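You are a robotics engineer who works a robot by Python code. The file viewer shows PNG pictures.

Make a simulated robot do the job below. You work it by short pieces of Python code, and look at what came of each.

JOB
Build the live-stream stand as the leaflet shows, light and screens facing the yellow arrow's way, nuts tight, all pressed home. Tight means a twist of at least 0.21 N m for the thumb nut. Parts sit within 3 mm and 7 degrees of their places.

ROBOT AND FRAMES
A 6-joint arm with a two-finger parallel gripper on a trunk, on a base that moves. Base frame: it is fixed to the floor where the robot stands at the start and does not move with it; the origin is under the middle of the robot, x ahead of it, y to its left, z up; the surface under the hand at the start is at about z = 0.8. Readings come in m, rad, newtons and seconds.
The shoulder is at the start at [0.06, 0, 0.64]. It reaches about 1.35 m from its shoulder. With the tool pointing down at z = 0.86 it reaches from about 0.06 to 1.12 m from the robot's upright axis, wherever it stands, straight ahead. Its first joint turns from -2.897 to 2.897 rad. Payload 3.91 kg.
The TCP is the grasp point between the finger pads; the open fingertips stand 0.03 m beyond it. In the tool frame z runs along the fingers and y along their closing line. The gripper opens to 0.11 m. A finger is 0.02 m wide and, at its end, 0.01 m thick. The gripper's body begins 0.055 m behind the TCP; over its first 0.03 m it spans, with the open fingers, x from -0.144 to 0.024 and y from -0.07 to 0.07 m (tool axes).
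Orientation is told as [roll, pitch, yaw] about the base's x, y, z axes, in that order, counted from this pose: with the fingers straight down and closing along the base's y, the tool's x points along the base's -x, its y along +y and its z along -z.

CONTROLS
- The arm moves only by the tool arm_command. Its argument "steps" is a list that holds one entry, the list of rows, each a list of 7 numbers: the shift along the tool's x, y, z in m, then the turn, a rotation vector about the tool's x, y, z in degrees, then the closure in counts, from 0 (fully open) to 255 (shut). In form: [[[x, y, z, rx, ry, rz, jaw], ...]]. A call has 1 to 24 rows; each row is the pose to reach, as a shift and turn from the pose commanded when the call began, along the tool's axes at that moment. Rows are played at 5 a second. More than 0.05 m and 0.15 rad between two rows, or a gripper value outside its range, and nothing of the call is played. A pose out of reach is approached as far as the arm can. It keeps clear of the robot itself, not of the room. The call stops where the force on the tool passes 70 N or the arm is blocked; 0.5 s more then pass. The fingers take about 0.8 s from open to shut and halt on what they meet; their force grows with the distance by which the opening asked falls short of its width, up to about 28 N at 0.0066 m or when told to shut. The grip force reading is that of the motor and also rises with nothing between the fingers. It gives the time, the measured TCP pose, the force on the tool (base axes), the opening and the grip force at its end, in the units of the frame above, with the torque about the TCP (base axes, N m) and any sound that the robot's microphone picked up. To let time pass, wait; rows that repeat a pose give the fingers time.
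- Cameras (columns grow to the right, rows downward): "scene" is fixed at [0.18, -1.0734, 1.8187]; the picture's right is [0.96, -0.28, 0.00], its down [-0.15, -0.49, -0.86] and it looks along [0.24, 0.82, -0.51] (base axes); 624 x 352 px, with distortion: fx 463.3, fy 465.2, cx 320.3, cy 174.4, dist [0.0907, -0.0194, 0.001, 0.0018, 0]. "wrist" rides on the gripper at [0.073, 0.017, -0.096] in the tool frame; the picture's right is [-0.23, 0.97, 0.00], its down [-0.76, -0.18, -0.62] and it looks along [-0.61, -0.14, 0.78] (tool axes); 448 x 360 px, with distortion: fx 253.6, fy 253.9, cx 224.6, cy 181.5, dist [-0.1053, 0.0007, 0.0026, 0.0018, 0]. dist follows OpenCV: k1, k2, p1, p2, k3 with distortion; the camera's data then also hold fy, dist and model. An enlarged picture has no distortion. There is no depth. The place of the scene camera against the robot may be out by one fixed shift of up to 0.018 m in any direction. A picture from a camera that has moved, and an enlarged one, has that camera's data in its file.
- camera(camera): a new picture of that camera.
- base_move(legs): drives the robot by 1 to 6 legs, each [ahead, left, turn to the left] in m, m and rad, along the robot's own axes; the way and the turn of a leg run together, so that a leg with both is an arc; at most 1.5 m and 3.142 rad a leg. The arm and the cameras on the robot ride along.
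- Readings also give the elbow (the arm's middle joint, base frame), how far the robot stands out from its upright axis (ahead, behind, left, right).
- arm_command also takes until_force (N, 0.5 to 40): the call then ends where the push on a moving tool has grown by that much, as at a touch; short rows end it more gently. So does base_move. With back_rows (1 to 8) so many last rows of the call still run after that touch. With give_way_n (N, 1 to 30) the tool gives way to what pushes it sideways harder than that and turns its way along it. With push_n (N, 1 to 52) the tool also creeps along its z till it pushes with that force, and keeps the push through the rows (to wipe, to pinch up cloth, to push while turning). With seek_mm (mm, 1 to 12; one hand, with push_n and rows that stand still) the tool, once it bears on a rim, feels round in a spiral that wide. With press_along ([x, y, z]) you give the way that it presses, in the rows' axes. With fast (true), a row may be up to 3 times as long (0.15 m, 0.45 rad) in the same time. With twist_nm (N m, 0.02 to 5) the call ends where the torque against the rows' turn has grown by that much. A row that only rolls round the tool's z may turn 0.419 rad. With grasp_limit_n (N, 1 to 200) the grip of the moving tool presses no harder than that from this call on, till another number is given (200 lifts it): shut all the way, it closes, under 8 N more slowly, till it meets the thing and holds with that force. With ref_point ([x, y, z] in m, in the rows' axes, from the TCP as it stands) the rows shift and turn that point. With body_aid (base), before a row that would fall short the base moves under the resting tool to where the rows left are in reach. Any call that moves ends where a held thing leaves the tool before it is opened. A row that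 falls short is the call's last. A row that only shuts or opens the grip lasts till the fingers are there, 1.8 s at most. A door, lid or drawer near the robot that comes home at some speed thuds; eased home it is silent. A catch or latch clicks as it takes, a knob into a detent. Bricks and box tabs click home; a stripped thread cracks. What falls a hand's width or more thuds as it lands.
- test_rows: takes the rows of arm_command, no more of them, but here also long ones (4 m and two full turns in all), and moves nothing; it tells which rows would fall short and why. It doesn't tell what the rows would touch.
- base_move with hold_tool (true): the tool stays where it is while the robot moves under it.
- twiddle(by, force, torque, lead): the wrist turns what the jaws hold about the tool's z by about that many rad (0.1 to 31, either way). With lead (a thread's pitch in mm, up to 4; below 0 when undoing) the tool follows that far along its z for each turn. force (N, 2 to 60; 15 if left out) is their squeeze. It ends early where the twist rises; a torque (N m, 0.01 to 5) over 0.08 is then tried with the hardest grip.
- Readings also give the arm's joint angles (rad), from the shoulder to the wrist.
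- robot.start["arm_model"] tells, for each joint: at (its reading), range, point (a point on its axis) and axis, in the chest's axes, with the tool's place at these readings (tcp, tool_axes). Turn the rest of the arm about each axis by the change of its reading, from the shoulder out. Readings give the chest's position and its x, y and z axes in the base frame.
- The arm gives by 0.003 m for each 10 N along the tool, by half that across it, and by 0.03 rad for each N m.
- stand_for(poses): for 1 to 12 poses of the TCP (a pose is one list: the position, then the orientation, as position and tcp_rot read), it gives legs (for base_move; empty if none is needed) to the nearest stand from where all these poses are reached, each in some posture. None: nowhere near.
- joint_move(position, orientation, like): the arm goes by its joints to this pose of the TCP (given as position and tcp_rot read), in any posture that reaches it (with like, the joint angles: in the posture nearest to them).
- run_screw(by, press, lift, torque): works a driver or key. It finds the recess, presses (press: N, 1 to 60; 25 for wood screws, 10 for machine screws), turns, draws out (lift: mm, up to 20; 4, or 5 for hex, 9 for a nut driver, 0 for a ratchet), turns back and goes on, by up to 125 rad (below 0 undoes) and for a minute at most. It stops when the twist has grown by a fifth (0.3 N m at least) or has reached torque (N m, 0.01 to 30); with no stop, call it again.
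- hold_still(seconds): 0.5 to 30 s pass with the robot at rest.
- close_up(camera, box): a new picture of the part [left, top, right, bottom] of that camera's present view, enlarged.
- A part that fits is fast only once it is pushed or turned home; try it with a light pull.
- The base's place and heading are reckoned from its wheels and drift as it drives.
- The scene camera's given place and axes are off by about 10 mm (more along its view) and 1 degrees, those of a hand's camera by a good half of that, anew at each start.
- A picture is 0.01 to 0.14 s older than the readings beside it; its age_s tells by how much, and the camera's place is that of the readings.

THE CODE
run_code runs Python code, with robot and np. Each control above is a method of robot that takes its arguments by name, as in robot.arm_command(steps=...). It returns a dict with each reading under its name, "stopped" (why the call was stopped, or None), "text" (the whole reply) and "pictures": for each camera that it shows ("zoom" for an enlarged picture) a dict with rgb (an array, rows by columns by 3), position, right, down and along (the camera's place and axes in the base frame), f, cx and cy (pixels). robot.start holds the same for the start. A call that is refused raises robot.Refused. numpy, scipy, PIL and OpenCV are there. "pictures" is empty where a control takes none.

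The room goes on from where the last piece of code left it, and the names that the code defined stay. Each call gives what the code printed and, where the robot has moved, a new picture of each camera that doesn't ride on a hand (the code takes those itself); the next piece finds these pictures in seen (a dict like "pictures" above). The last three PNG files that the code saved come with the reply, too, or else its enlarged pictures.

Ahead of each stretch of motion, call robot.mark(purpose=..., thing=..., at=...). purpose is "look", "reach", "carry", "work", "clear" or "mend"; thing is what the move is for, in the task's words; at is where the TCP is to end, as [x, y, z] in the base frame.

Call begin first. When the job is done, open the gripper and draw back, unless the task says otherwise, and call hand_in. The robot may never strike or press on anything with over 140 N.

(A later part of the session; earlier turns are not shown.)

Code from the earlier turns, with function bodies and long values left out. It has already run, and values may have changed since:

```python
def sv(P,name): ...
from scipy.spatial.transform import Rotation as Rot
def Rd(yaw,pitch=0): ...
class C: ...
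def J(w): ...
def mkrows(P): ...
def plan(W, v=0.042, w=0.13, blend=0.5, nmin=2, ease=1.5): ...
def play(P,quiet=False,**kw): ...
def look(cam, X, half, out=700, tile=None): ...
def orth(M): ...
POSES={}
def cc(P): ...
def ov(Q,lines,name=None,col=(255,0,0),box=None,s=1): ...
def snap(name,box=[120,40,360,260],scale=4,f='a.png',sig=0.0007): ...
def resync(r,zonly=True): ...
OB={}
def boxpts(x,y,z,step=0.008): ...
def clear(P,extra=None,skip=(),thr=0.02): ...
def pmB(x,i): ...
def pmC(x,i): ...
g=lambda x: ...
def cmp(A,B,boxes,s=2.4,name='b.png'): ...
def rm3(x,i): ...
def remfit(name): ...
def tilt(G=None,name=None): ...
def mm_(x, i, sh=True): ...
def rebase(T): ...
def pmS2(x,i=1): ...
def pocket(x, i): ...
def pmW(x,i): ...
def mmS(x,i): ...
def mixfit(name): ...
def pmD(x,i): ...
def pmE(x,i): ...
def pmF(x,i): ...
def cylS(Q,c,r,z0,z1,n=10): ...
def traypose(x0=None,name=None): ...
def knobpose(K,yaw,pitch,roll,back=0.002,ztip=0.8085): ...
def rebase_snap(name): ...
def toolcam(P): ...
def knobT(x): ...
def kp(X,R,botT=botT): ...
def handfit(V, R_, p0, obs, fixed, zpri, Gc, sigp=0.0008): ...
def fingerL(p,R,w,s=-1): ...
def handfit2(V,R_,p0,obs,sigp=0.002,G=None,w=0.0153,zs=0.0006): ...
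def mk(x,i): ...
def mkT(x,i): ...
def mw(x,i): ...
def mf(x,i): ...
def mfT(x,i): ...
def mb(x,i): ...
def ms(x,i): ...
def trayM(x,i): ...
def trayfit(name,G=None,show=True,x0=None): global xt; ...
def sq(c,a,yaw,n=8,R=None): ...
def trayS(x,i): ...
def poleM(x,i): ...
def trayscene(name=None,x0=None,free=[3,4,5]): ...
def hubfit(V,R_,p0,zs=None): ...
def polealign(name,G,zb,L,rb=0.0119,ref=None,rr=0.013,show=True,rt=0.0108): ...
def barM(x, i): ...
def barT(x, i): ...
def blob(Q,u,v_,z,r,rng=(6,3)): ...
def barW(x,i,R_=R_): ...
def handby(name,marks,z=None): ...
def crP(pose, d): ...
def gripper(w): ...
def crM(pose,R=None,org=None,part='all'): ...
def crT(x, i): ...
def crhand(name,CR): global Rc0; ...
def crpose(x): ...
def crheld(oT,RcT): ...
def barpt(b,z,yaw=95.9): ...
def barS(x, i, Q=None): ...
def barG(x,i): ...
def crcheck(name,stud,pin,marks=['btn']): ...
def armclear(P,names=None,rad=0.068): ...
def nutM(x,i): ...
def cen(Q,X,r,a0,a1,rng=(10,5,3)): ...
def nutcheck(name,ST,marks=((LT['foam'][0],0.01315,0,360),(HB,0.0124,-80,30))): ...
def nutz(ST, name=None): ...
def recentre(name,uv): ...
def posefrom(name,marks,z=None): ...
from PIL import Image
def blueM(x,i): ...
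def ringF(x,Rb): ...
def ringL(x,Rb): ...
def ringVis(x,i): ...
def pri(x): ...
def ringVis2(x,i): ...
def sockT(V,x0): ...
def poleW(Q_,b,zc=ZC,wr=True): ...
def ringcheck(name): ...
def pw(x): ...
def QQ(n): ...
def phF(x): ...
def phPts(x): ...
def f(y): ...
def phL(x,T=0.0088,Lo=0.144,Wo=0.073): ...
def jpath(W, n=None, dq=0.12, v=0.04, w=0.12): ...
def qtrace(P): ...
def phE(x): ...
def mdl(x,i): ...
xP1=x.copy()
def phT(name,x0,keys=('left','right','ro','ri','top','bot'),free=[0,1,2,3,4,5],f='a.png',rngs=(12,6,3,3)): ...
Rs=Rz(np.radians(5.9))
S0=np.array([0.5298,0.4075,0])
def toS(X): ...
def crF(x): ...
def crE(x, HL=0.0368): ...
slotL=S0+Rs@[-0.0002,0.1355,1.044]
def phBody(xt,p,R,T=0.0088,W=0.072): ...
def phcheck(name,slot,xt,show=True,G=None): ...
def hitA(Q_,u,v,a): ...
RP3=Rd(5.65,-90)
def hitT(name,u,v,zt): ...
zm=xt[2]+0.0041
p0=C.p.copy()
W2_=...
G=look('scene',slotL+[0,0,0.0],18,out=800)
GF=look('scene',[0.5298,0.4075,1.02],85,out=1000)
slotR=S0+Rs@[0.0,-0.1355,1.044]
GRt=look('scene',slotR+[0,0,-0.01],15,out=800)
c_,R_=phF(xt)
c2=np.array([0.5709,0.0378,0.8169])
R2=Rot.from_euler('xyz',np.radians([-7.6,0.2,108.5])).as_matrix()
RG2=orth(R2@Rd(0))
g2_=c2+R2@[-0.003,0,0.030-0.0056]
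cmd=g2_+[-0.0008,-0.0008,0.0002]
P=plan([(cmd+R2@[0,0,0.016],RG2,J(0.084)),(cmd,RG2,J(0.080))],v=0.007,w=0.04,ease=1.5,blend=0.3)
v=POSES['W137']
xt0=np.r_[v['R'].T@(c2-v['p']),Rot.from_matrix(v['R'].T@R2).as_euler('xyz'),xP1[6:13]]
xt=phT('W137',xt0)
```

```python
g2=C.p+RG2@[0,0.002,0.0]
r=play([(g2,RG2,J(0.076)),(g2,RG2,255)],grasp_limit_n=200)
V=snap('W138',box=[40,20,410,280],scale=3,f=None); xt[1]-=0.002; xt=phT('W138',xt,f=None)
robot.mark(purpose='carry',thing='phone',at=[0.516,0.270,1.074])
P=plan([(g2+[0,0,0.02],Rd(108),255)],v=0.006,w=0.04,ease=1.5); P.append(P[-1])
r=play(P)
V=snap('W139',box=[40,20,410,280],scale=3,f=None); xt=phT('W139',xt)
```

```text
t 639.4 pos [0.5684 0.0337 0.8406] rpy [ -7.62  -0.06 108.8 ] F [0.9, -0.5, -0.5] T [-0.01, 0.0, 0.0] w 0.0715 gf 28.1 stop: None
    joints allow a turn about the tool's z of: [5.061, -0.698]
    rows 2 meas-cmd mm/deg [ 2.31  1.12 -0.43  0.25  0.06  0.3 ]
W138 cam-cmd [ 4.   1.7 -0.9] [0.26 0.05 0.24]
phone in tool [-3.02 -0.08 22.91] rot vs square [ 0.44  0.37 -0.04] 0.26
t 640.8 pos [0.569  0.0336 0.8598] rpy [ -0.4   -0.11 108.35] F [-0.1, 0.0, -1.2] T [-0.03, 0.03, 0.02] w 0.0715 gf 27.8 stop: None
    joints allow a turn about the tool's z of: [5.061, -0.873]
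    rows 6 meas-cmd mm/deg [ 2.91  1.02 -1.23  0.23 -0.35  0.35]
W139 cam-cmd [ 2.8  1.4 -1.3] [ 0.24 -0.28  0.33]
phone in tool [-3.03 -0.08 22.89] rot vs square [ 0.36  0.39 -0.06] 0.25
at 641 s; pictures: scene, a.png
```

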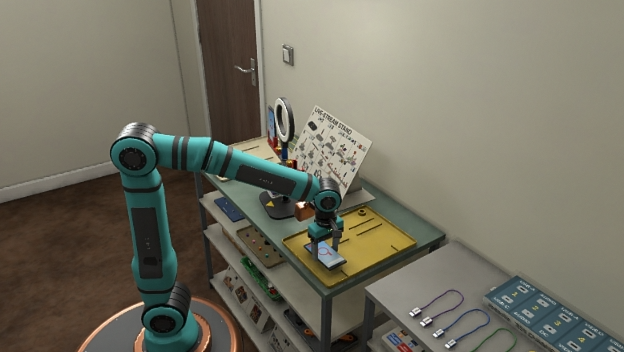

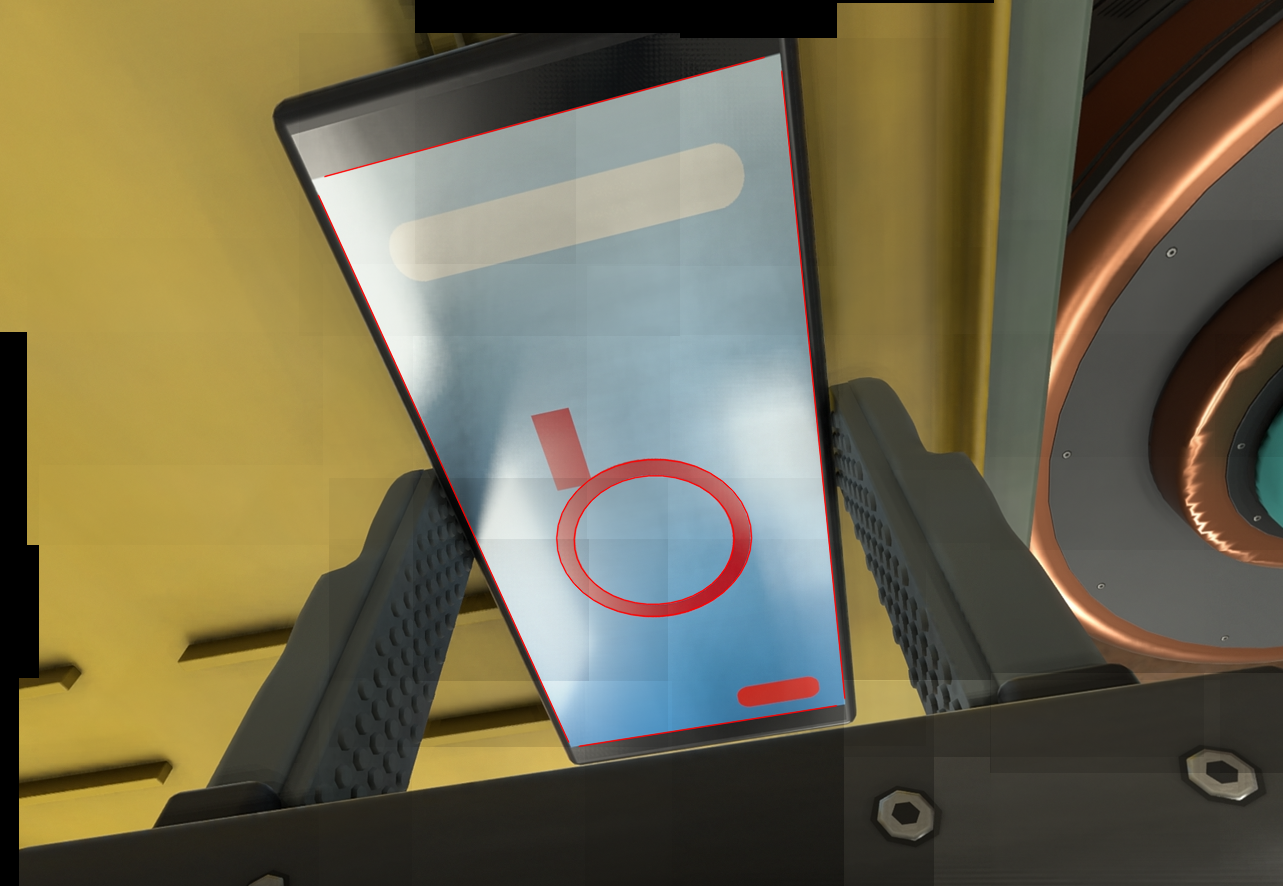

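```python
xtQ=xt.copy(); cT,RT=phF(xtQ)
Rph=Rs@Rd(0,-90)@Rd(0).T; RQ=orth(Rph@RT.T); print(np.degrees(Rot.from_matrix(RQ@Rd(5.9,-90).T).as_rotvec()))
botT2=cT+RT@[-0.0742,0,-0.0041]; heldP=boxpts((-0.075,0.0715),(-0.036,0.036),(0.023,0.032),0.006)
hv=slotR+[0,0,0.007]-RQ@botT2; print(hv)
Wc=[([0.555,0.04,0.94],Rd(85,-2),None),([0.50,0.10,1.06],Rd(25,-14),None),([0.455,0.20,1.13],Rd(-5,-48),None),([0.465,0.262,1.142],Rd(2,-80),None),(hv+[-0.012,-0.002,0.013],RQ,None),(hv+[-0.0005,-0.001,0],RQ,None)]
P=plan(Wc,v=0.04,w=0.135,blend=0.5,ease=1.5)
clear(P,extra={'w':0.0714,'held':heldP},thr=0.04); armclear(P); qtrace(P)
print(robot.test_rows(steps=[mkrows(P[:24])])['text'][:400])
```

```text
[ 0.0954 -0.3838  0.3622]
[0.5169 0.2699 1.122 ]
rows 25 clear: {'housing-crR': (33, 5), 'fingers-table': (36, 0), 'fingers-ring': (7, 24), 'held-table': (34, 0), 'held-crR': (7, 24), 'held-ring': (20, 24)}
   end q [-0.36 -0.54  2.29 -2.18  0.31  2.21] max step 0.51 err 0.0000 margin 0.28
arm: {}
[0.565 0.033 0.87 ] [ 0.22 -0.07  2.02  0.    1.19 -2.06] 0.0
[0.561 0.036 0.894] [ 0.22 -0.09  2.    0.01  1.24 -1.94] 0.0
[0.558 0.038 0.919] [ 0.22 -0.11  1.96  0.02  1.29 -1.82] 0.0
[0.553 0.042 0.942] [ 0.22 -0.12  1.94  0.04  1.33 -1.69] 0.0
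[0.547 0.049 0.958] [ 0.22 -0.15  1.93  0.06  1.34 -1.56] 0.0
[0.54  0.056 0.972] [ 0.22 -0.17  1.93  0.09  1.35 -1.44] 0.0
[0.533 0.064 0.987] [ 0.21 -0.19  1.92  0.1   1.36 -1.31] 0.0
[0.527 0.071 1.002] [ 0.21 -0.22  1.92  0.12  1.36 -1.17] 0.0
[0.52  0.078 1.017] [ 0.2  -0.24  1.91  0.13  1.36 -1.04] 0.0
[0.513 0.086 1.032] [ 0.19 -0.27  1.91  0.14  1.36 -0.9 ] 0.0
[0.506 0.093 1.046] [ 0.18 -0.29  1.9   0.14  1.36 -0.75] 0.0
[0.499 0.103 1.06 ] [ 0.16 -0.32  1.9   0.14  1.34 -0.62] 0.0
[0.492 0.118 1.073] [ 0.13 -0.37  1.92  0.14  1.27 -0.5 ] 0.0
[0.484 0.135 1.084] [ 0.08 -0.41  1.95  0.12  1.18 -0.37] 0.0
[0.477 0.151 1.096] [ 0.02 -0.46  1.97  0.07  1.09 -0.21] 0.0
[0.469 0.168 1.108] [-0.06 -0.5   1.99 -0.02  1.   -0.03] 0.0
[0.462 0.185 1.119] [-0.15 -0.54  2.02 -0.16  0.93  0.2 ] 0.0
[0.457 0.201 1.129] [-0.25 -0.57  2.04 -0.32  0.87  0.42] 0.0
[0.458 0.215 1.133] [-0.31 -0.59  2.08 -0.45  0.76  0.55] 0.0
[0.46  0.23  1.136] [-0.37 -0.61  2.13 -0.6   0.64  0.7 ] 0.0
[0.462 0.244 1.138] [-0.42 -0.62  2.17 -0.83  0.54  0.9 ] 0.0
[0.467 0.257 1.141] [-0.45 -0.62  2.21 -1.12  0.46  1.17] 0.0
[0.485 0.265 1.138] [-0.42 -0.6   2.25 -1.54  0.35  1.57] 0.0
[0.508 0.268 1.128] [-0.37 -0.56  2.28 -2.04  0.31  2.06] 0.0
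[0.516 0.269 1.122] [-0.36 -0.54  2.29 -2.18  0.31  2.21] 0.0
every row is in reach
at 641 s; pictures: scene
```

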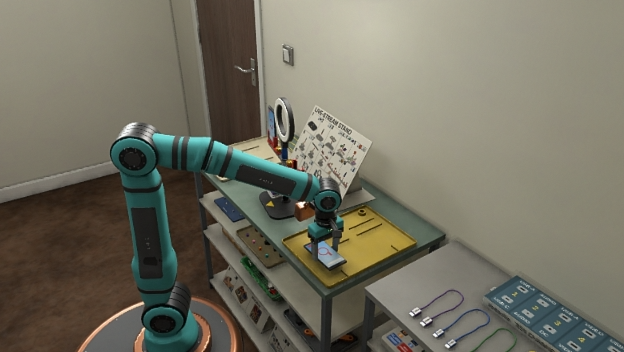

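```python
Wc=[([0.553,0.04,0.95],Rd(84,-6),None),([0.49,0.135,1.085],Rd(20,-33),None),([0.462,0.24,1.138],Rd(-1,-66),None),([0.468,0.264,1.14],Rd(4,-84),None)]
Pa=plan(Wc,v=0.045,w=0.142,blend=0.6,ease=1.0)
sv_=(C.p.copy(),C.R.copy(),C.jaw); C.p,C.R=Pa[-1][0],Pa[-1][1]
Pb=plan([(hv+[-0.012,-0.002,0.012],RQ,None),(hv+[-0.0005,-0.001,0],RQ,None)],v=0.017,w=0.04,blend=0.4,ease=1.0); C.p,C.R,C.jaw=sv_
P=Pa+Pb
clear(P,extra={'w':0.0714,'held':heldP},thr=0.04); armclear(P); qtrace(P)
print(robot.test_rows(steps=[mkrows(P[:24])])['text'][:400])
pp=[(C.p,C.R,0)]+P; print(max(Rot.from_matrix(b[1]@a[1].T).magnitude() for a,b in zip(pp[:-1],pp[1:])))
```

```text
rows 25 clear: {'housing-crR': (38, 4), 'fingers-ring': (7, 24), 'held-table': (39, 0), 'held-crR': (7, 24), 'held-ring': (20, 23)}
   end q [-0.36 -0.54  2.29 -2.18  0.31  2.21] max step 0.38 err 0.0000 margin 0.28
arm: {}
[0.564 0.034 0.876] [ 0.22 -0.08  2.02  0.02  1.21 -2.04] 0.0
[0.56  0.036 0.905] [ 0.23 -0.1   1.98  0.05  1.27 -1.93] 0.0
[0.555 0.039 0.933] [ 0.24 -0.11  1.95  0.09  1.32 -1.81] 0.0
[0.55  0.045 0.955] [ 0.25 -0.14  1.93  0.13  1.35 -1.69] 0.0
[0.543 0.056 0.972] [ 0.25 -0.17  1.93  0.18  1.34 -1.58] 0.0
[0.535 0.067 0.988] [ 0.25 -0.21  1.94  0.23  1.32 -1.46] 0.0
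[0.528 0.078 1.003] [ 0.25 -0.24  1.95  0.27  1.3  -1.34] 0.0
[0.521 0.089 1.019] [ 0.24 -0.28  1.95  0.3   1.27 -1.21] 0.0
[0.514 0.1   1.035] [ 0.23 -0.32  1.96  0.32  1.24 -1.08] 0.0
[0.506 0.111 1.05 ] [ 0.22 -0.35  1.97  0.33  1.2  -0.93] 0.0
[0.499 0.122 1.066] [ 0.19 -0.39  1.97  0.32  1.15 -0.78] 0.0
[0.492 0.134 1.081] [ 0.15 -0.43  1.98  0.31  1.09 -0.62] 0.0
[0.486 0.152 1.093] [ 0.09 -0.47  2.01  0.27  0.99 -0.47] 0.0
[0.48  0.173 1.104] [ 0.01 -0.52  2.04  0.18  0.86 -0.3 ] 0.0
[0.474 0.194 1.115] [-0.11 -0.56  2.08  0.02  0.73 -0.06] 0.0
[0.469 0.216 1.126] [-0.24 -0.59  2.11 -0.27  0.63  0.29] 0.0
[0.464 0.235 1.135] [-0.36 -0.61  2.14 -0.61  0.58  0.67] 0.0
[0.464 0.249 1.139] [-0.42 -0.62  2.18 -0.89  0.51  0.95] 0.0
[0.467 0.259 1.14 ] [-0.44 -0.63  2.23 -1.22  0.41  1.26] 0.0
[0.468 0.264 1.14 ] [-0.45 -0.63  2.26 -1.43  0.38  1.46] 0.0
[0.474 0.265 1.139] [-0.43 -0.62  2.26 -1.52  0.36  1.54] 0.0
[0.487 0.266 1.137] [-0.41 -0.6   2.27 -1.72  0.32  1.74] 0.0
[0.499 0.267 1.135] [-0.38 -0.58  2.28 -1.95  0.3   1.97] 0.0
[0.511 0.268 1.128] [-0.37 -0.55  2.29 -2.13  0.31  2.15] 0.0
[0.516 0.269 1.122] [-0.36 -0.54  2.29 -2.18  0.31  2.21] 0.0
every row is in reach
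0.13913638730977682
at 641 s; pictures: scene
```

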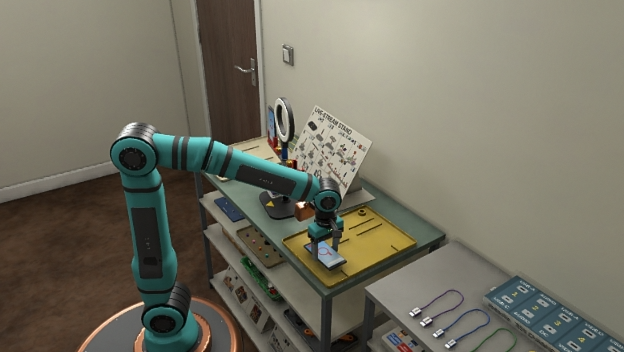

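```python
P=P[:19]+P[20:]; assert len(P)==24
r=play(P)
V=snap('W140',box=[0,0,448,260],scale=2.6,f='c.png')
xt=phT('W140',xtQ,keys=('left','right','ro','ri','bot'),f=None)
G=look('scene',slotR+[0,0,0.016],18,out=800)
phcheck('W140',slotR,xt,G=G)
```

```text
t 646.0 pos [0.5169 0.27   1.1201] rpy [ 125.99  -89.61 -119.63] F [0.2, 0.5, -1.3] T [-0.07, 0.04, 0.01] w 0.0715 gf 28.2 stop: None
    joints allow a turn about the tool's z of: [0.698, -5.236]
    rows 24 meas-cmd mm/deg [ 0.49  1.12 -1.91  0.24  0.19  0.1 ]
W140 cam-cmd [ 1.2  0.8 -0.2] [0.2  0.09 0.  ]
phone in tool [-3.   -0.07 23.03] rot vs square [ 0.45  0.31 -0.02] 0.25
slot scene dx -0.59 wrist dy -0.87 hand dx -0.19 bottom-slot (a,b,z) mm [0.91 1.12 5.69] rot [ 0.27  0.07 -0.04] [1.75 0.87 0.25]
at 646 s; pictures: scene, c.png, a.png, b.png
```

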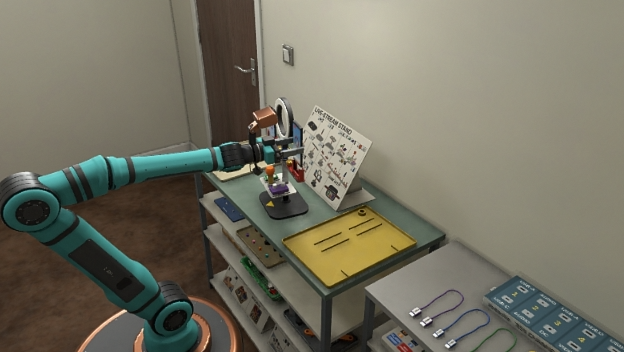

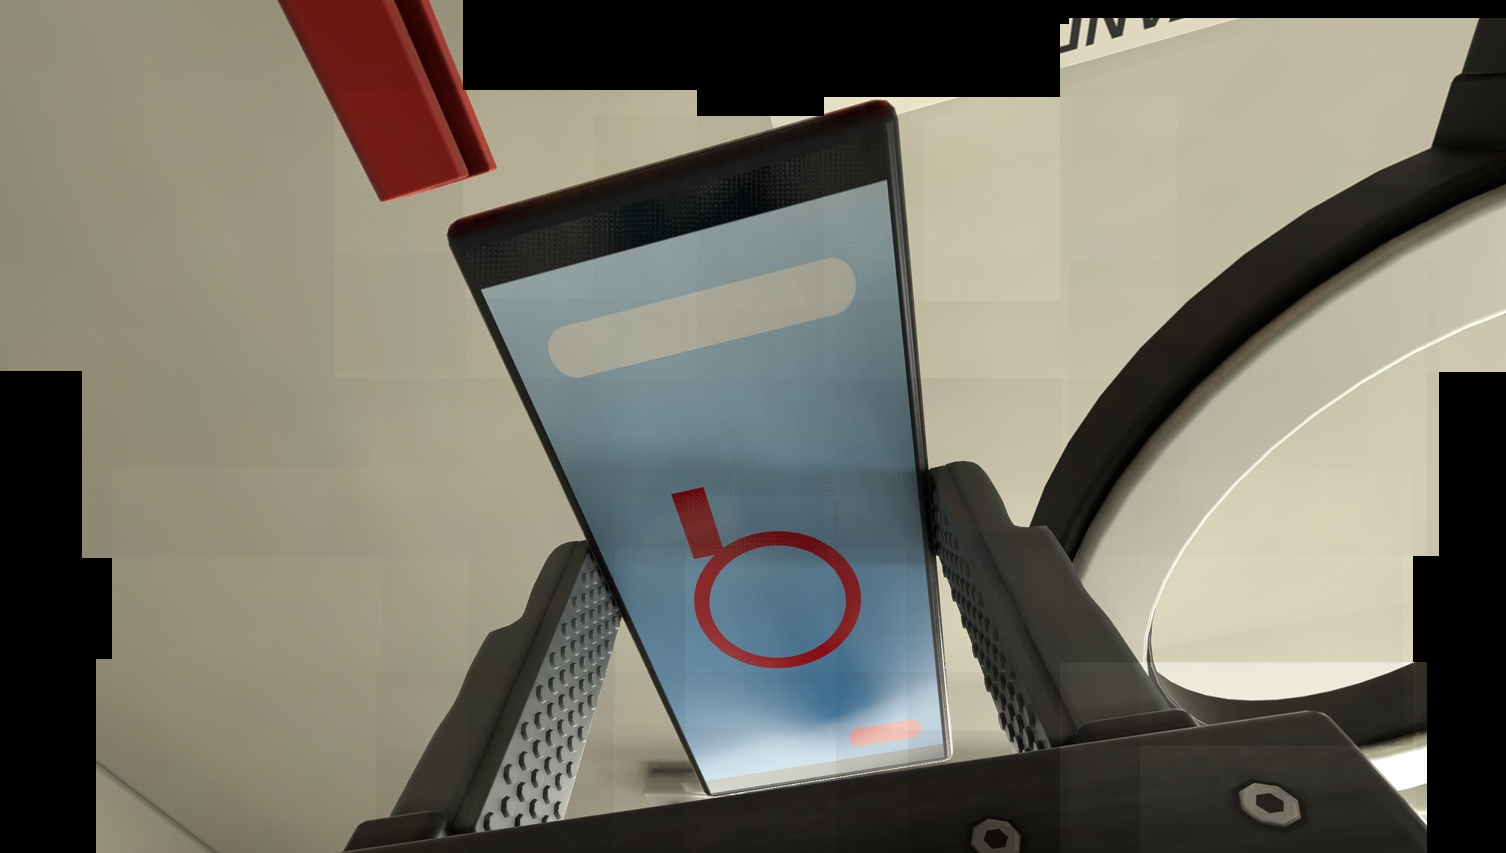

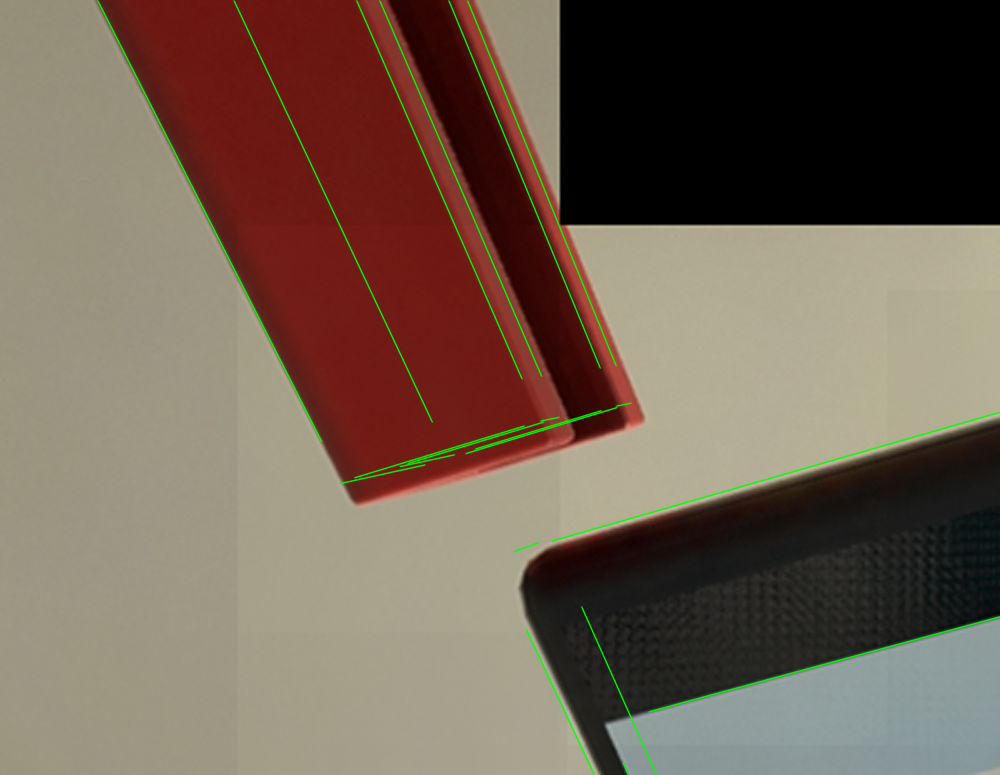

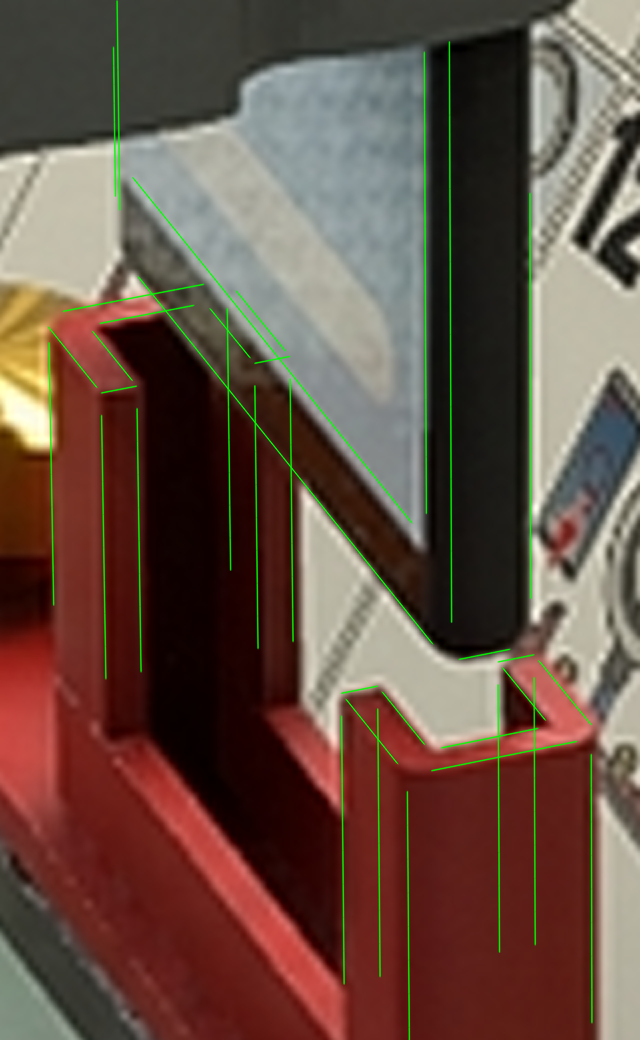

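```python
p0=C.p.copy(); c=Rs@np.array([-0.0005,-0.0006,0]); RQ2=orth(Rot.from_rotvec(np.radians([-0.15,0,0])).as_matrix()@RQ)
zs=np.array([1.2,2.8,4.2,5.2,6.0,6.7,7.4,8.1,8.9,10,11.5,13.5,16,19,22,25,28,31,34,37,39.5,41.5,43,43])/1000
P=[(p0+c*min(1,z/0.0012)-[0,0,z],RQ2,255) for z in zs]
clear(P,skip=('crR',),extra={'w':0.0714},thr=0.03)
r=play(P,until_force=2.5)
V=snap('W141',box=[0,0,448,260],scale=2.6,f='c.png')
G=look('scene',slotR+[0,0,0.0],18,out=800); sv(G,'b.png')
```

```text
rows 24 clear: {'fingers-ring': (8, 0)}
   end q [-0.36 -0.53  2.36 -2.37  0.36  2.4 ] max step 0.01 err 0.0000 margin 0.20
t 651.1 pos [0.5174 0.2696 1.0783] rpy [ 166.79  -89.55 -160.54] F [-0.5, 0.0, -1.0] T [-0.02, 0.08, 0.0] w 0.0715 gf 27.3 stop: None
    joints allow a turn about the tool's z of: [0.524, -5.411]
    rows 24 meas-cmd mm/deg [ 1.43  1.37 -0.71  0.2  -0.04 -0.02]
W141 cam-cmd [ 4.   0.9 -1.3] [ 0.2  -0.02 -0.02]
at 651 s; pictures: scene, c.png, b.png
```

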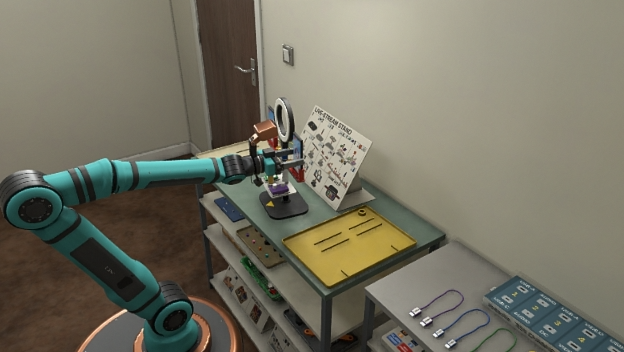

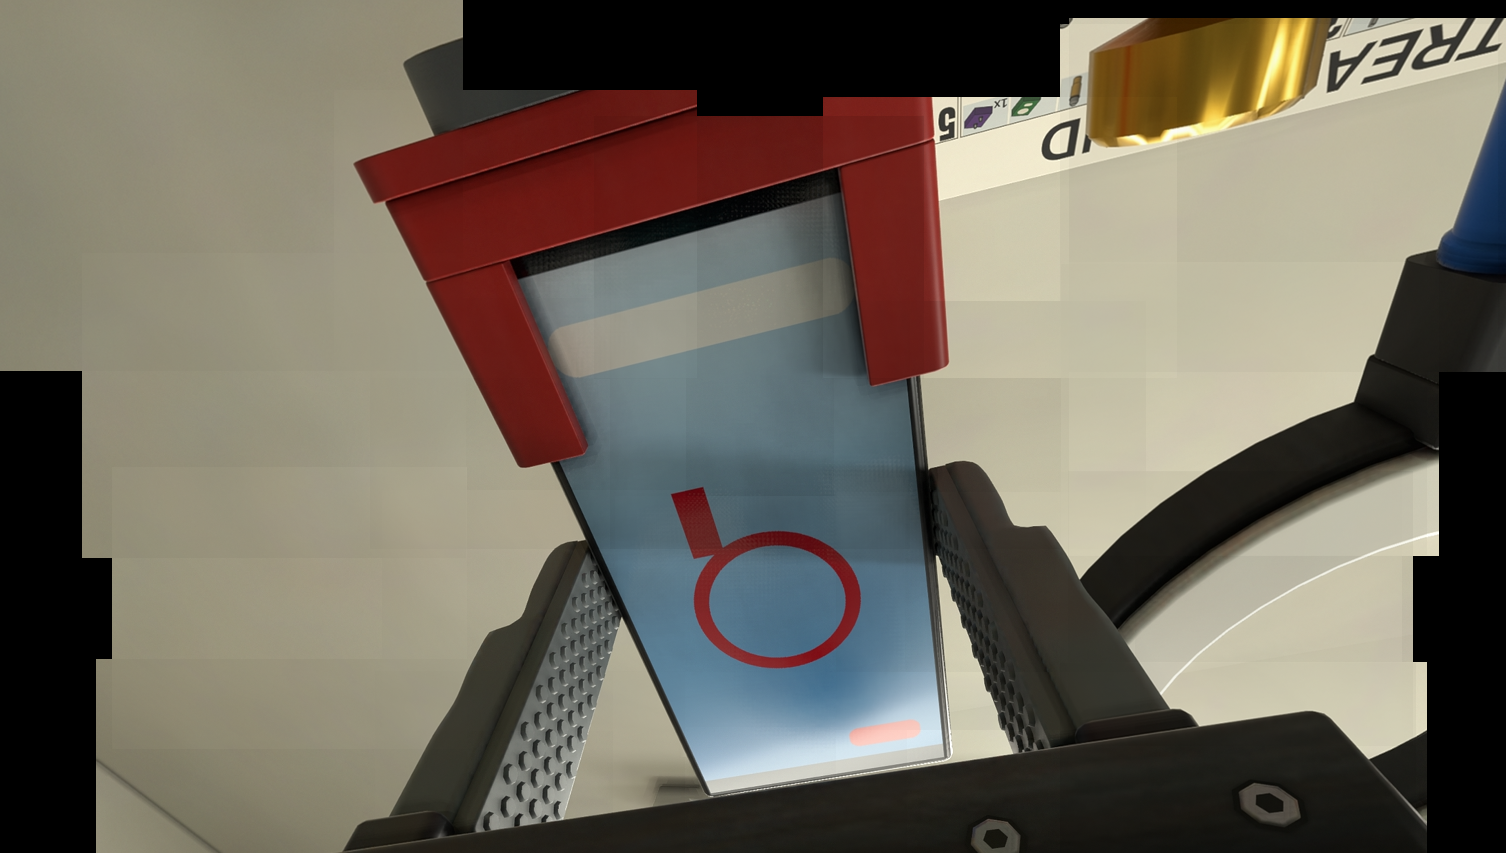

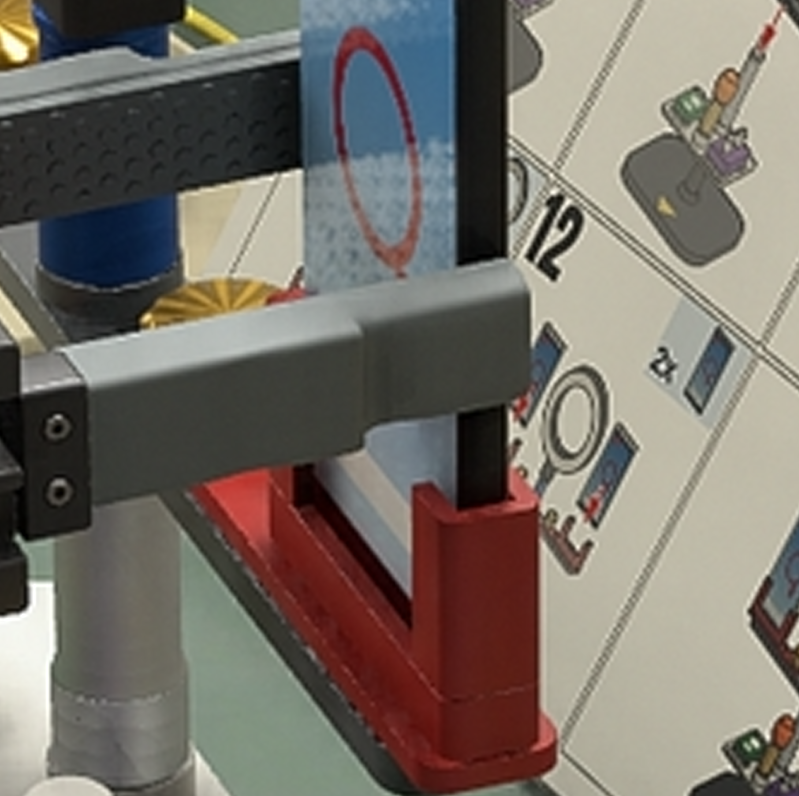

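```python
for nm,u in (('U foot',(387,203)),('low wall R',(508,261)),('low wall L',(839,168)),('top R',(520,467)),('top R in',(586,453)),('top L in',(870,386)),('top L',(948,365))): print(nm,hitT('W141',*u,zm-0.008))
p0=C.p.copy(); c=Rs@np.array([-0.0002,-0.0002,0])
zs=np.r_[0.0012,0.0023,np.arange(0.003,0.008,0.00035)]
P=[(p0+c*min(1,z/0.002)-[0,0,z],RQ2,255) for z in zs]
r=play(P,until_force=2.0)
V=snap('W142',box=[0,0,448,260],scale=2.6,f='c.png')
G=look('scene',slotR+[0,0,0.0],18,out=800); sv(G,'b.png')
```

```text
U foot [ 75.3 -39.6  19.2]
low wall R [ 64.3 -25.7  19.2]
low wall L [64.6 26.1 19.2]
top R [ 32.5 -39.2  19.2]
top R in [ 32.3 -26.2  19.2]
top L in [32.8 26.3 19.2]
top L [33.3 39.7 19.2]
t 654.4 pos [0.5177 0.2683 1.072 ] rpy [ 175.21  -89.38 -168.97] F [0.0, -0.6, 1.6] T [-0.02, 0.06, 0.05] w 0.0715 gf 27.9 stop: stopped in row 14: the force on the tool changed by as much as was asked; the commanded pose now lies on the row's line, as far along as the tool got
    joints allow a turn about the tool's z of: [0.524, -5.411] | stopped in row 14: the force on the tool changed by as much as was asked; the commanded pose now lies on the row's line, as far along as the tool got
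    rows 17 meas-cmd mm/deg [ 1.91  0.29  0.89  0.17 -0.22 -0.02]
W142 cam-cmd [3.3 0.2 2.8] [ 0.26 -0.12 -0.05]
at 654 s; pictures: scene, c.png, b.png
```

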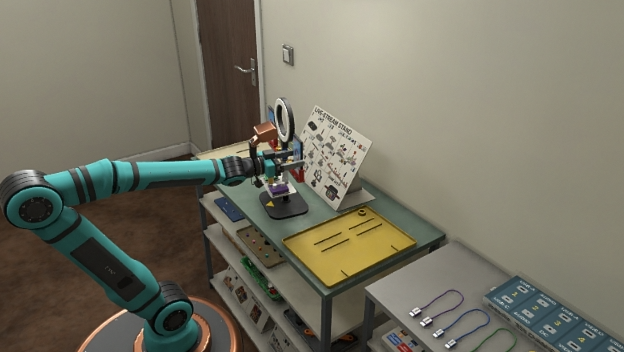

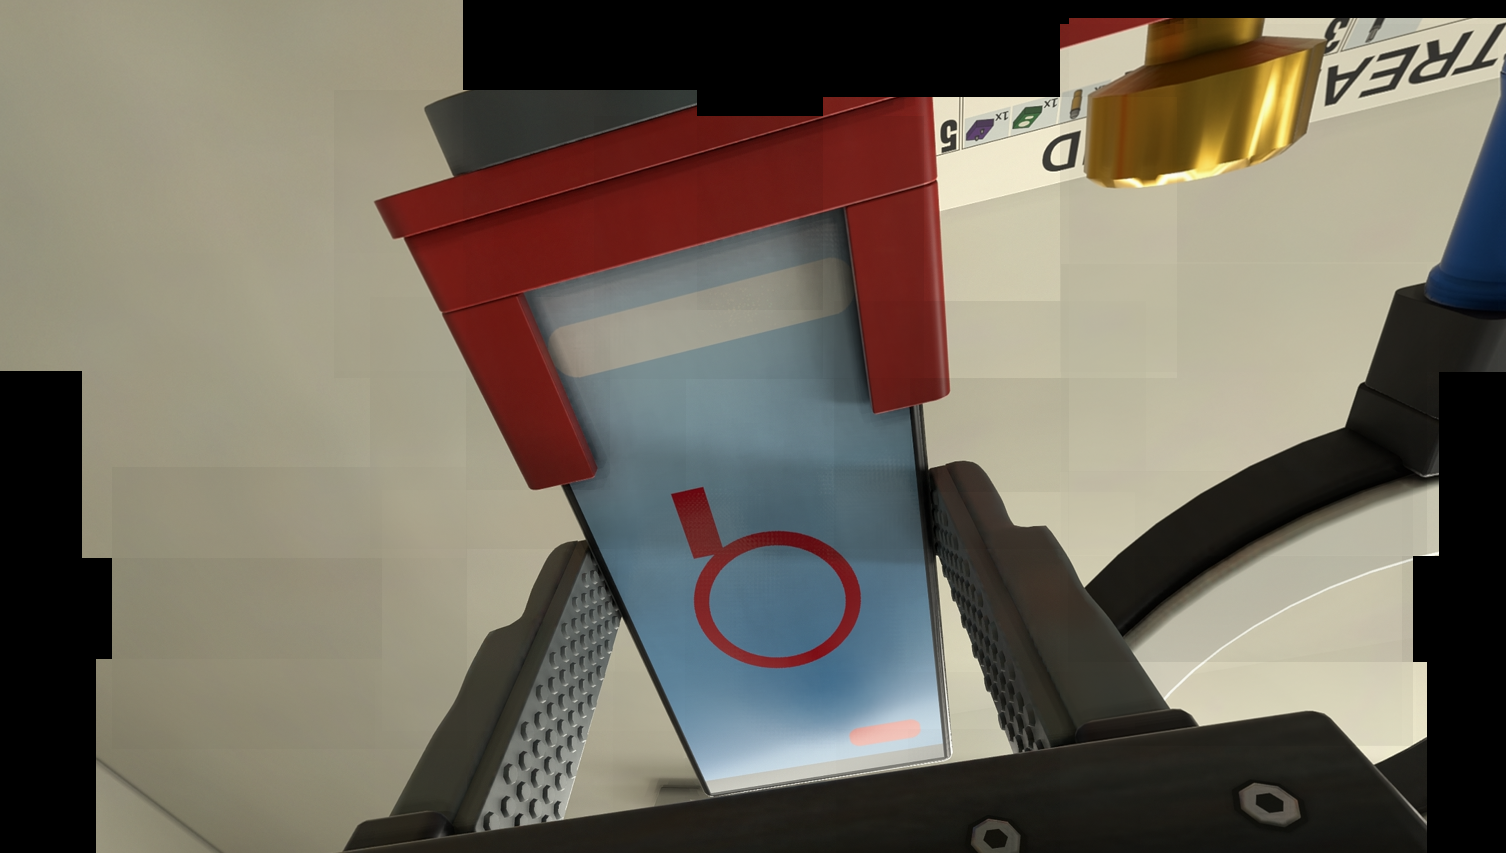

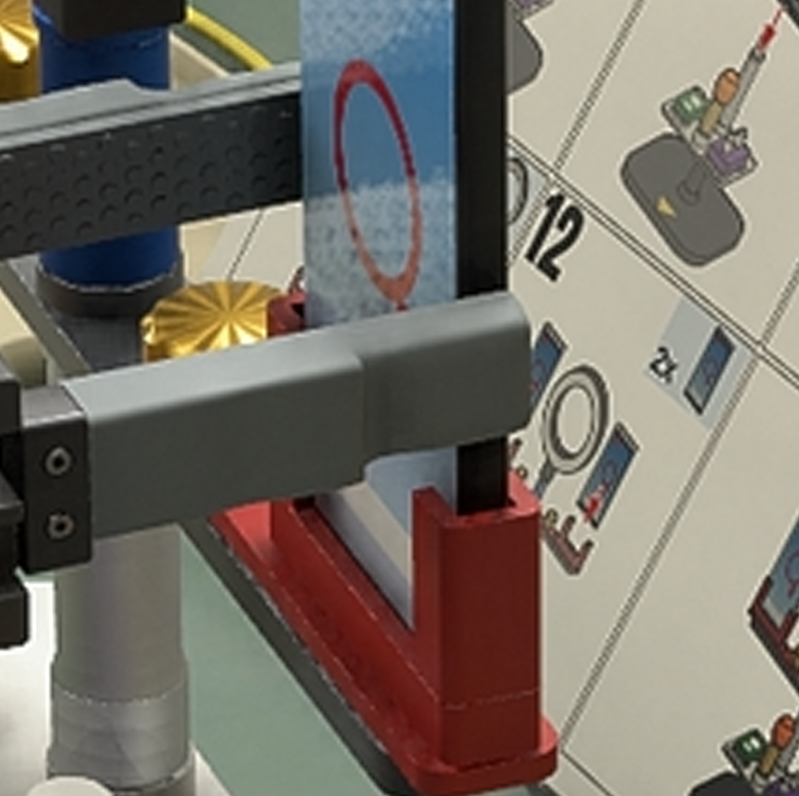

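```python
for nm,u in (('U foot',(405,237)),('low wall R',(521,293)),('low wall L',(846,207))): print(nm,hitT('W142',*u,zm-0.008))
resync(r,True); p0=C.p.copy(); print(p0)
robot.mark(purpose='clear',thing='phone',at=[0.42,0.25,1.10])
r=play([(p0,RQ2,J(0.078)),(p0,RQ2,J(0.088))])
V=snap('W143',box=[0,0,448,260],scale=2.6,f='c.png')
G=look('scene',slotR+[0,0,0.0],18,out=800); sv(G,'b.png')
```

```text
U foot [ 70.8 -39.4  19.2]
low wall R [ 59.7 -25.8  19.2]
low wall L [59.7 26.3 19.2]
[0.5158 0.268  1.0727]
t 655.4 pos [0.5182 0.2683 1.0722] rpy [ 174.92  -89.44 -168.74] F [0.3, 0.1, 0.2] T [0.01, 0.02, -0.03] w 0.0884 gf 0.0 stop: None
    mean force: [0.02, -0.16, -0.09] | joints allow a turn about the tool's z of: [0.524, -5.411]
    rows 2 meas-cmd mm/deg [ 2.41  0.29 -0.53  0.16 -0.17 -0.07]
W143 cam-cmd [3.7 0.2 1.5] [ 0.25 -0.04 -0.05]
at 655 s; pictures: scene, c.png, b.png
```

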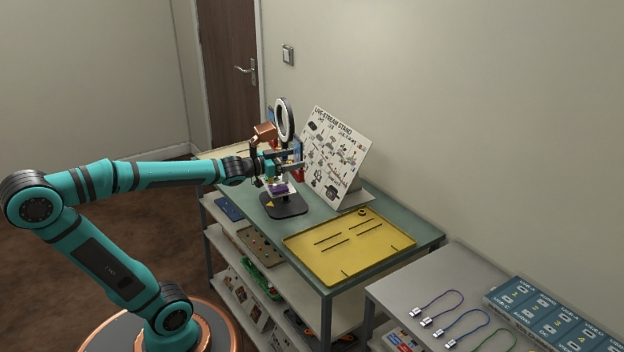

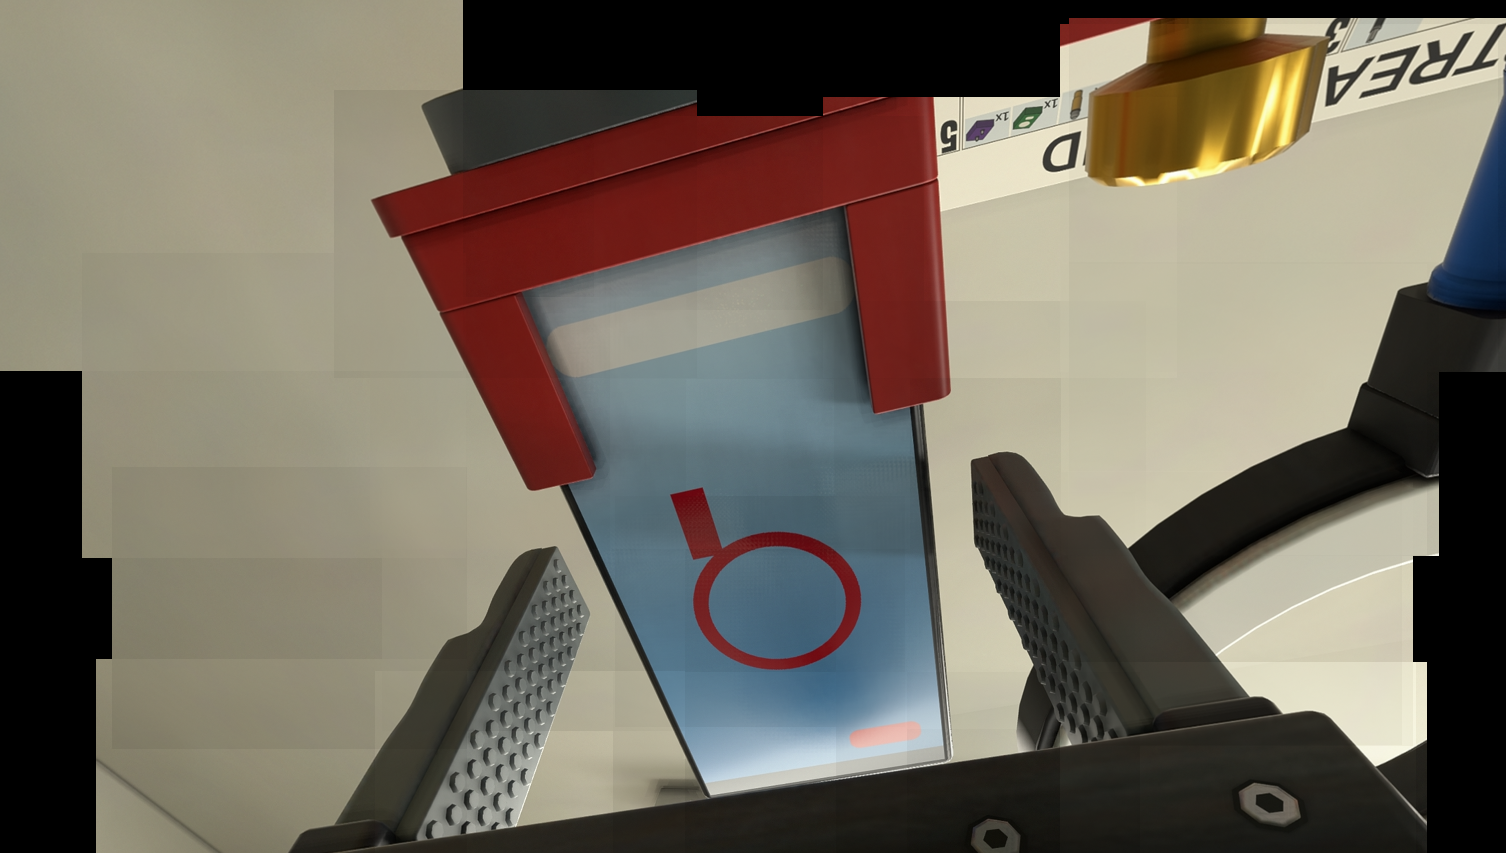

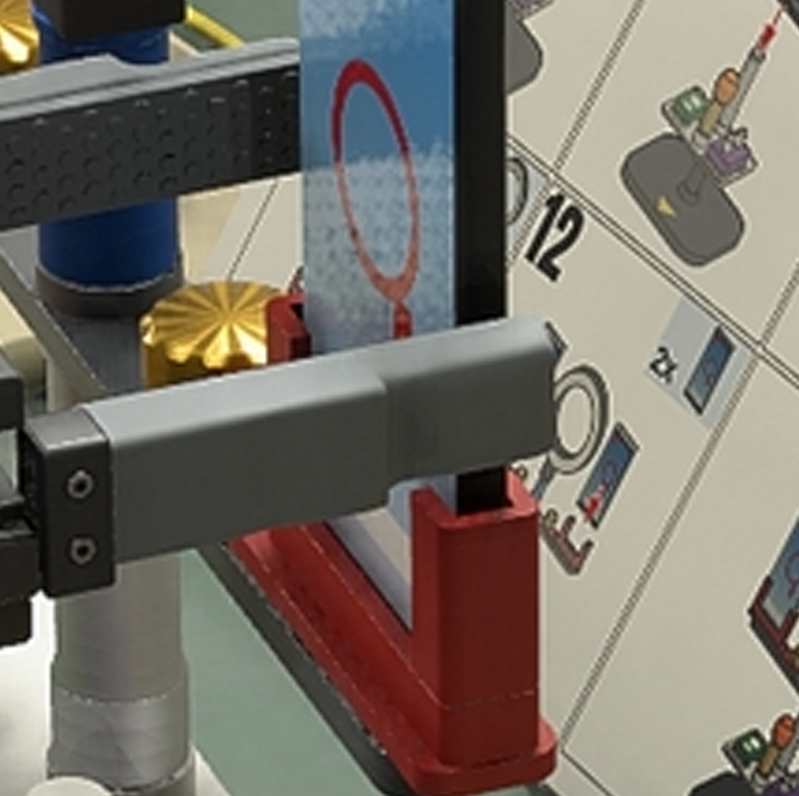

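```python
OB['phR']=(slotR*[1,1,0]+[0,0,1.075],Rs,np.array([0.0045,0.036,0.073]))
p0=C.p.copy()
Wd=[(p0+Rs@[-0.05,0,0.012],orth(Rd(4,-87)),J(0.088)),([0.40,0.285,1.115],Rd(4,-62),J(0.11)),([0.32,0.33,1.12],Rd(12,-36),J(0.11))]
P=plan(Wd,v=0.03,w=0.085,blend=0.5,ease=2.0)
clear(P,thr=0.04); armclear(P); qtrace(P)
print(robot.test_rows(steps=[mkrows(P[:24])])['text'][:400])
```

```text
rows 15 clear: {'fingers-crR': (21, 0), 'fingers-ring': (3, 0), 'fingers-phR': (6, 0)}
   end q [-0.8  -0.63  2.03 -0.36  1.22  0.62] max step 0.32 err 0.0000 margin 0.19
arm: {}
[0.509 0.267 1.074] [-0.37 -0.54  2.37 -2.32  0.37  2.35] 0.0
[0.488 0.265 1.08 ] [-0.4  -0.59  2.38 -2.09  0.37  2.13] 0.0
[0.465 0.265 1.086] [-0.45 -0.63  2.37 -1.77  0.39  1.82] 0.0
[0.451 0.268 1.092] [-0.49 -0.65  2.34 -1.45  0.42  1.5 ] 0.0
[0.439 0.272 1.097] [-0.53 -0.66  2.3  -1.19  0.48  1.26] 0.0
[0.426 0.276 1.103] [-0.56 -0.67  2.26 -1.    0.57  1.08] 0.0
[0.414 0.28  1.109] [-0.6  -0.67  2.23 -0.86  0.66  0.96] 0.0
[0.401 0.285 1.114] [-0.63 -0.67  2.19 -0.76  0.76  0.88] 0.0
[0.388 0.292 1.116] [-0.66 -0.67  2.16 -0.67  0.84  0.81] 0.0
[0.374 0.299 1.117] [-0.7  -0.66  2.13 -0.59  0.92  0.75] 0.0
[0.361 0.307 1.117] [-0.73 -0.66  2.1  -0.53  1.    0.71] 0.0
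[0.347 0.315 1.118] [-0.75 -0.65  2.08 -0.47  1.08  0.67] 0.0
[0.333 0.322 1.119] [-0.78 -0.64  2.05 -0.41  1.15  0.65] 0.0
[0.323 0.328 1.12 ] [-0.8  -0.63  2.03 -0.37  1.21  0.63] 0.0
[0.32 0.33 1.12] [-0.8  -0.63  2.03 -0.36  1.22  0.62] 0.0
every row is in reach
at 655 s; pictures: scene
```

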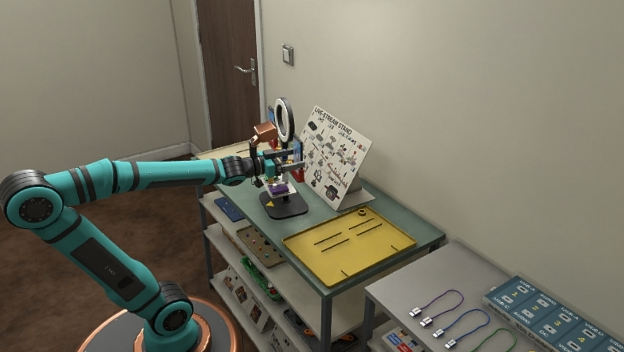

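```python
robot.mark(purpose='clear',thing='live-stream stand',at=[0.32,0.33,1.12])
r=play(P)
V=snap('W144',box=[0,0,448,300],scale=2.8,f=None)
Image.fromarray(np.ascontiguousarray(V['rgb'][::-1,::-1])).save('c.png')
GF=look('scene',[0.5298,0.4075,1.02],75,out=1050); sv(GF,'a.png')
GT=look('scene',[0.50,0.4075,0.905],28,out=950); sv(GT,'b.png')
```

```text
t 659.7 pos [0.3211 0.3295 1.1189] rpy [  0.34 -36.27  12.2 ] F [0.7, 0.6, -0.2] T [-0.01, -0.03, 0.02] w 0.1086 gf 0.1 stop: None
    joints allow a turn about the tool's z of: [2.269, -3.491]
    rows 15 meas-cmd mm/deg [ 1.1  -0.5  -1.1   0.33 -0.2   0.41]
W144 cam-cmd [ 3.1  0.3 -0. ] [ 0.32 -0.39  0.38]
at 660 s; pictures: scene, c.png, a.png, b.png
```

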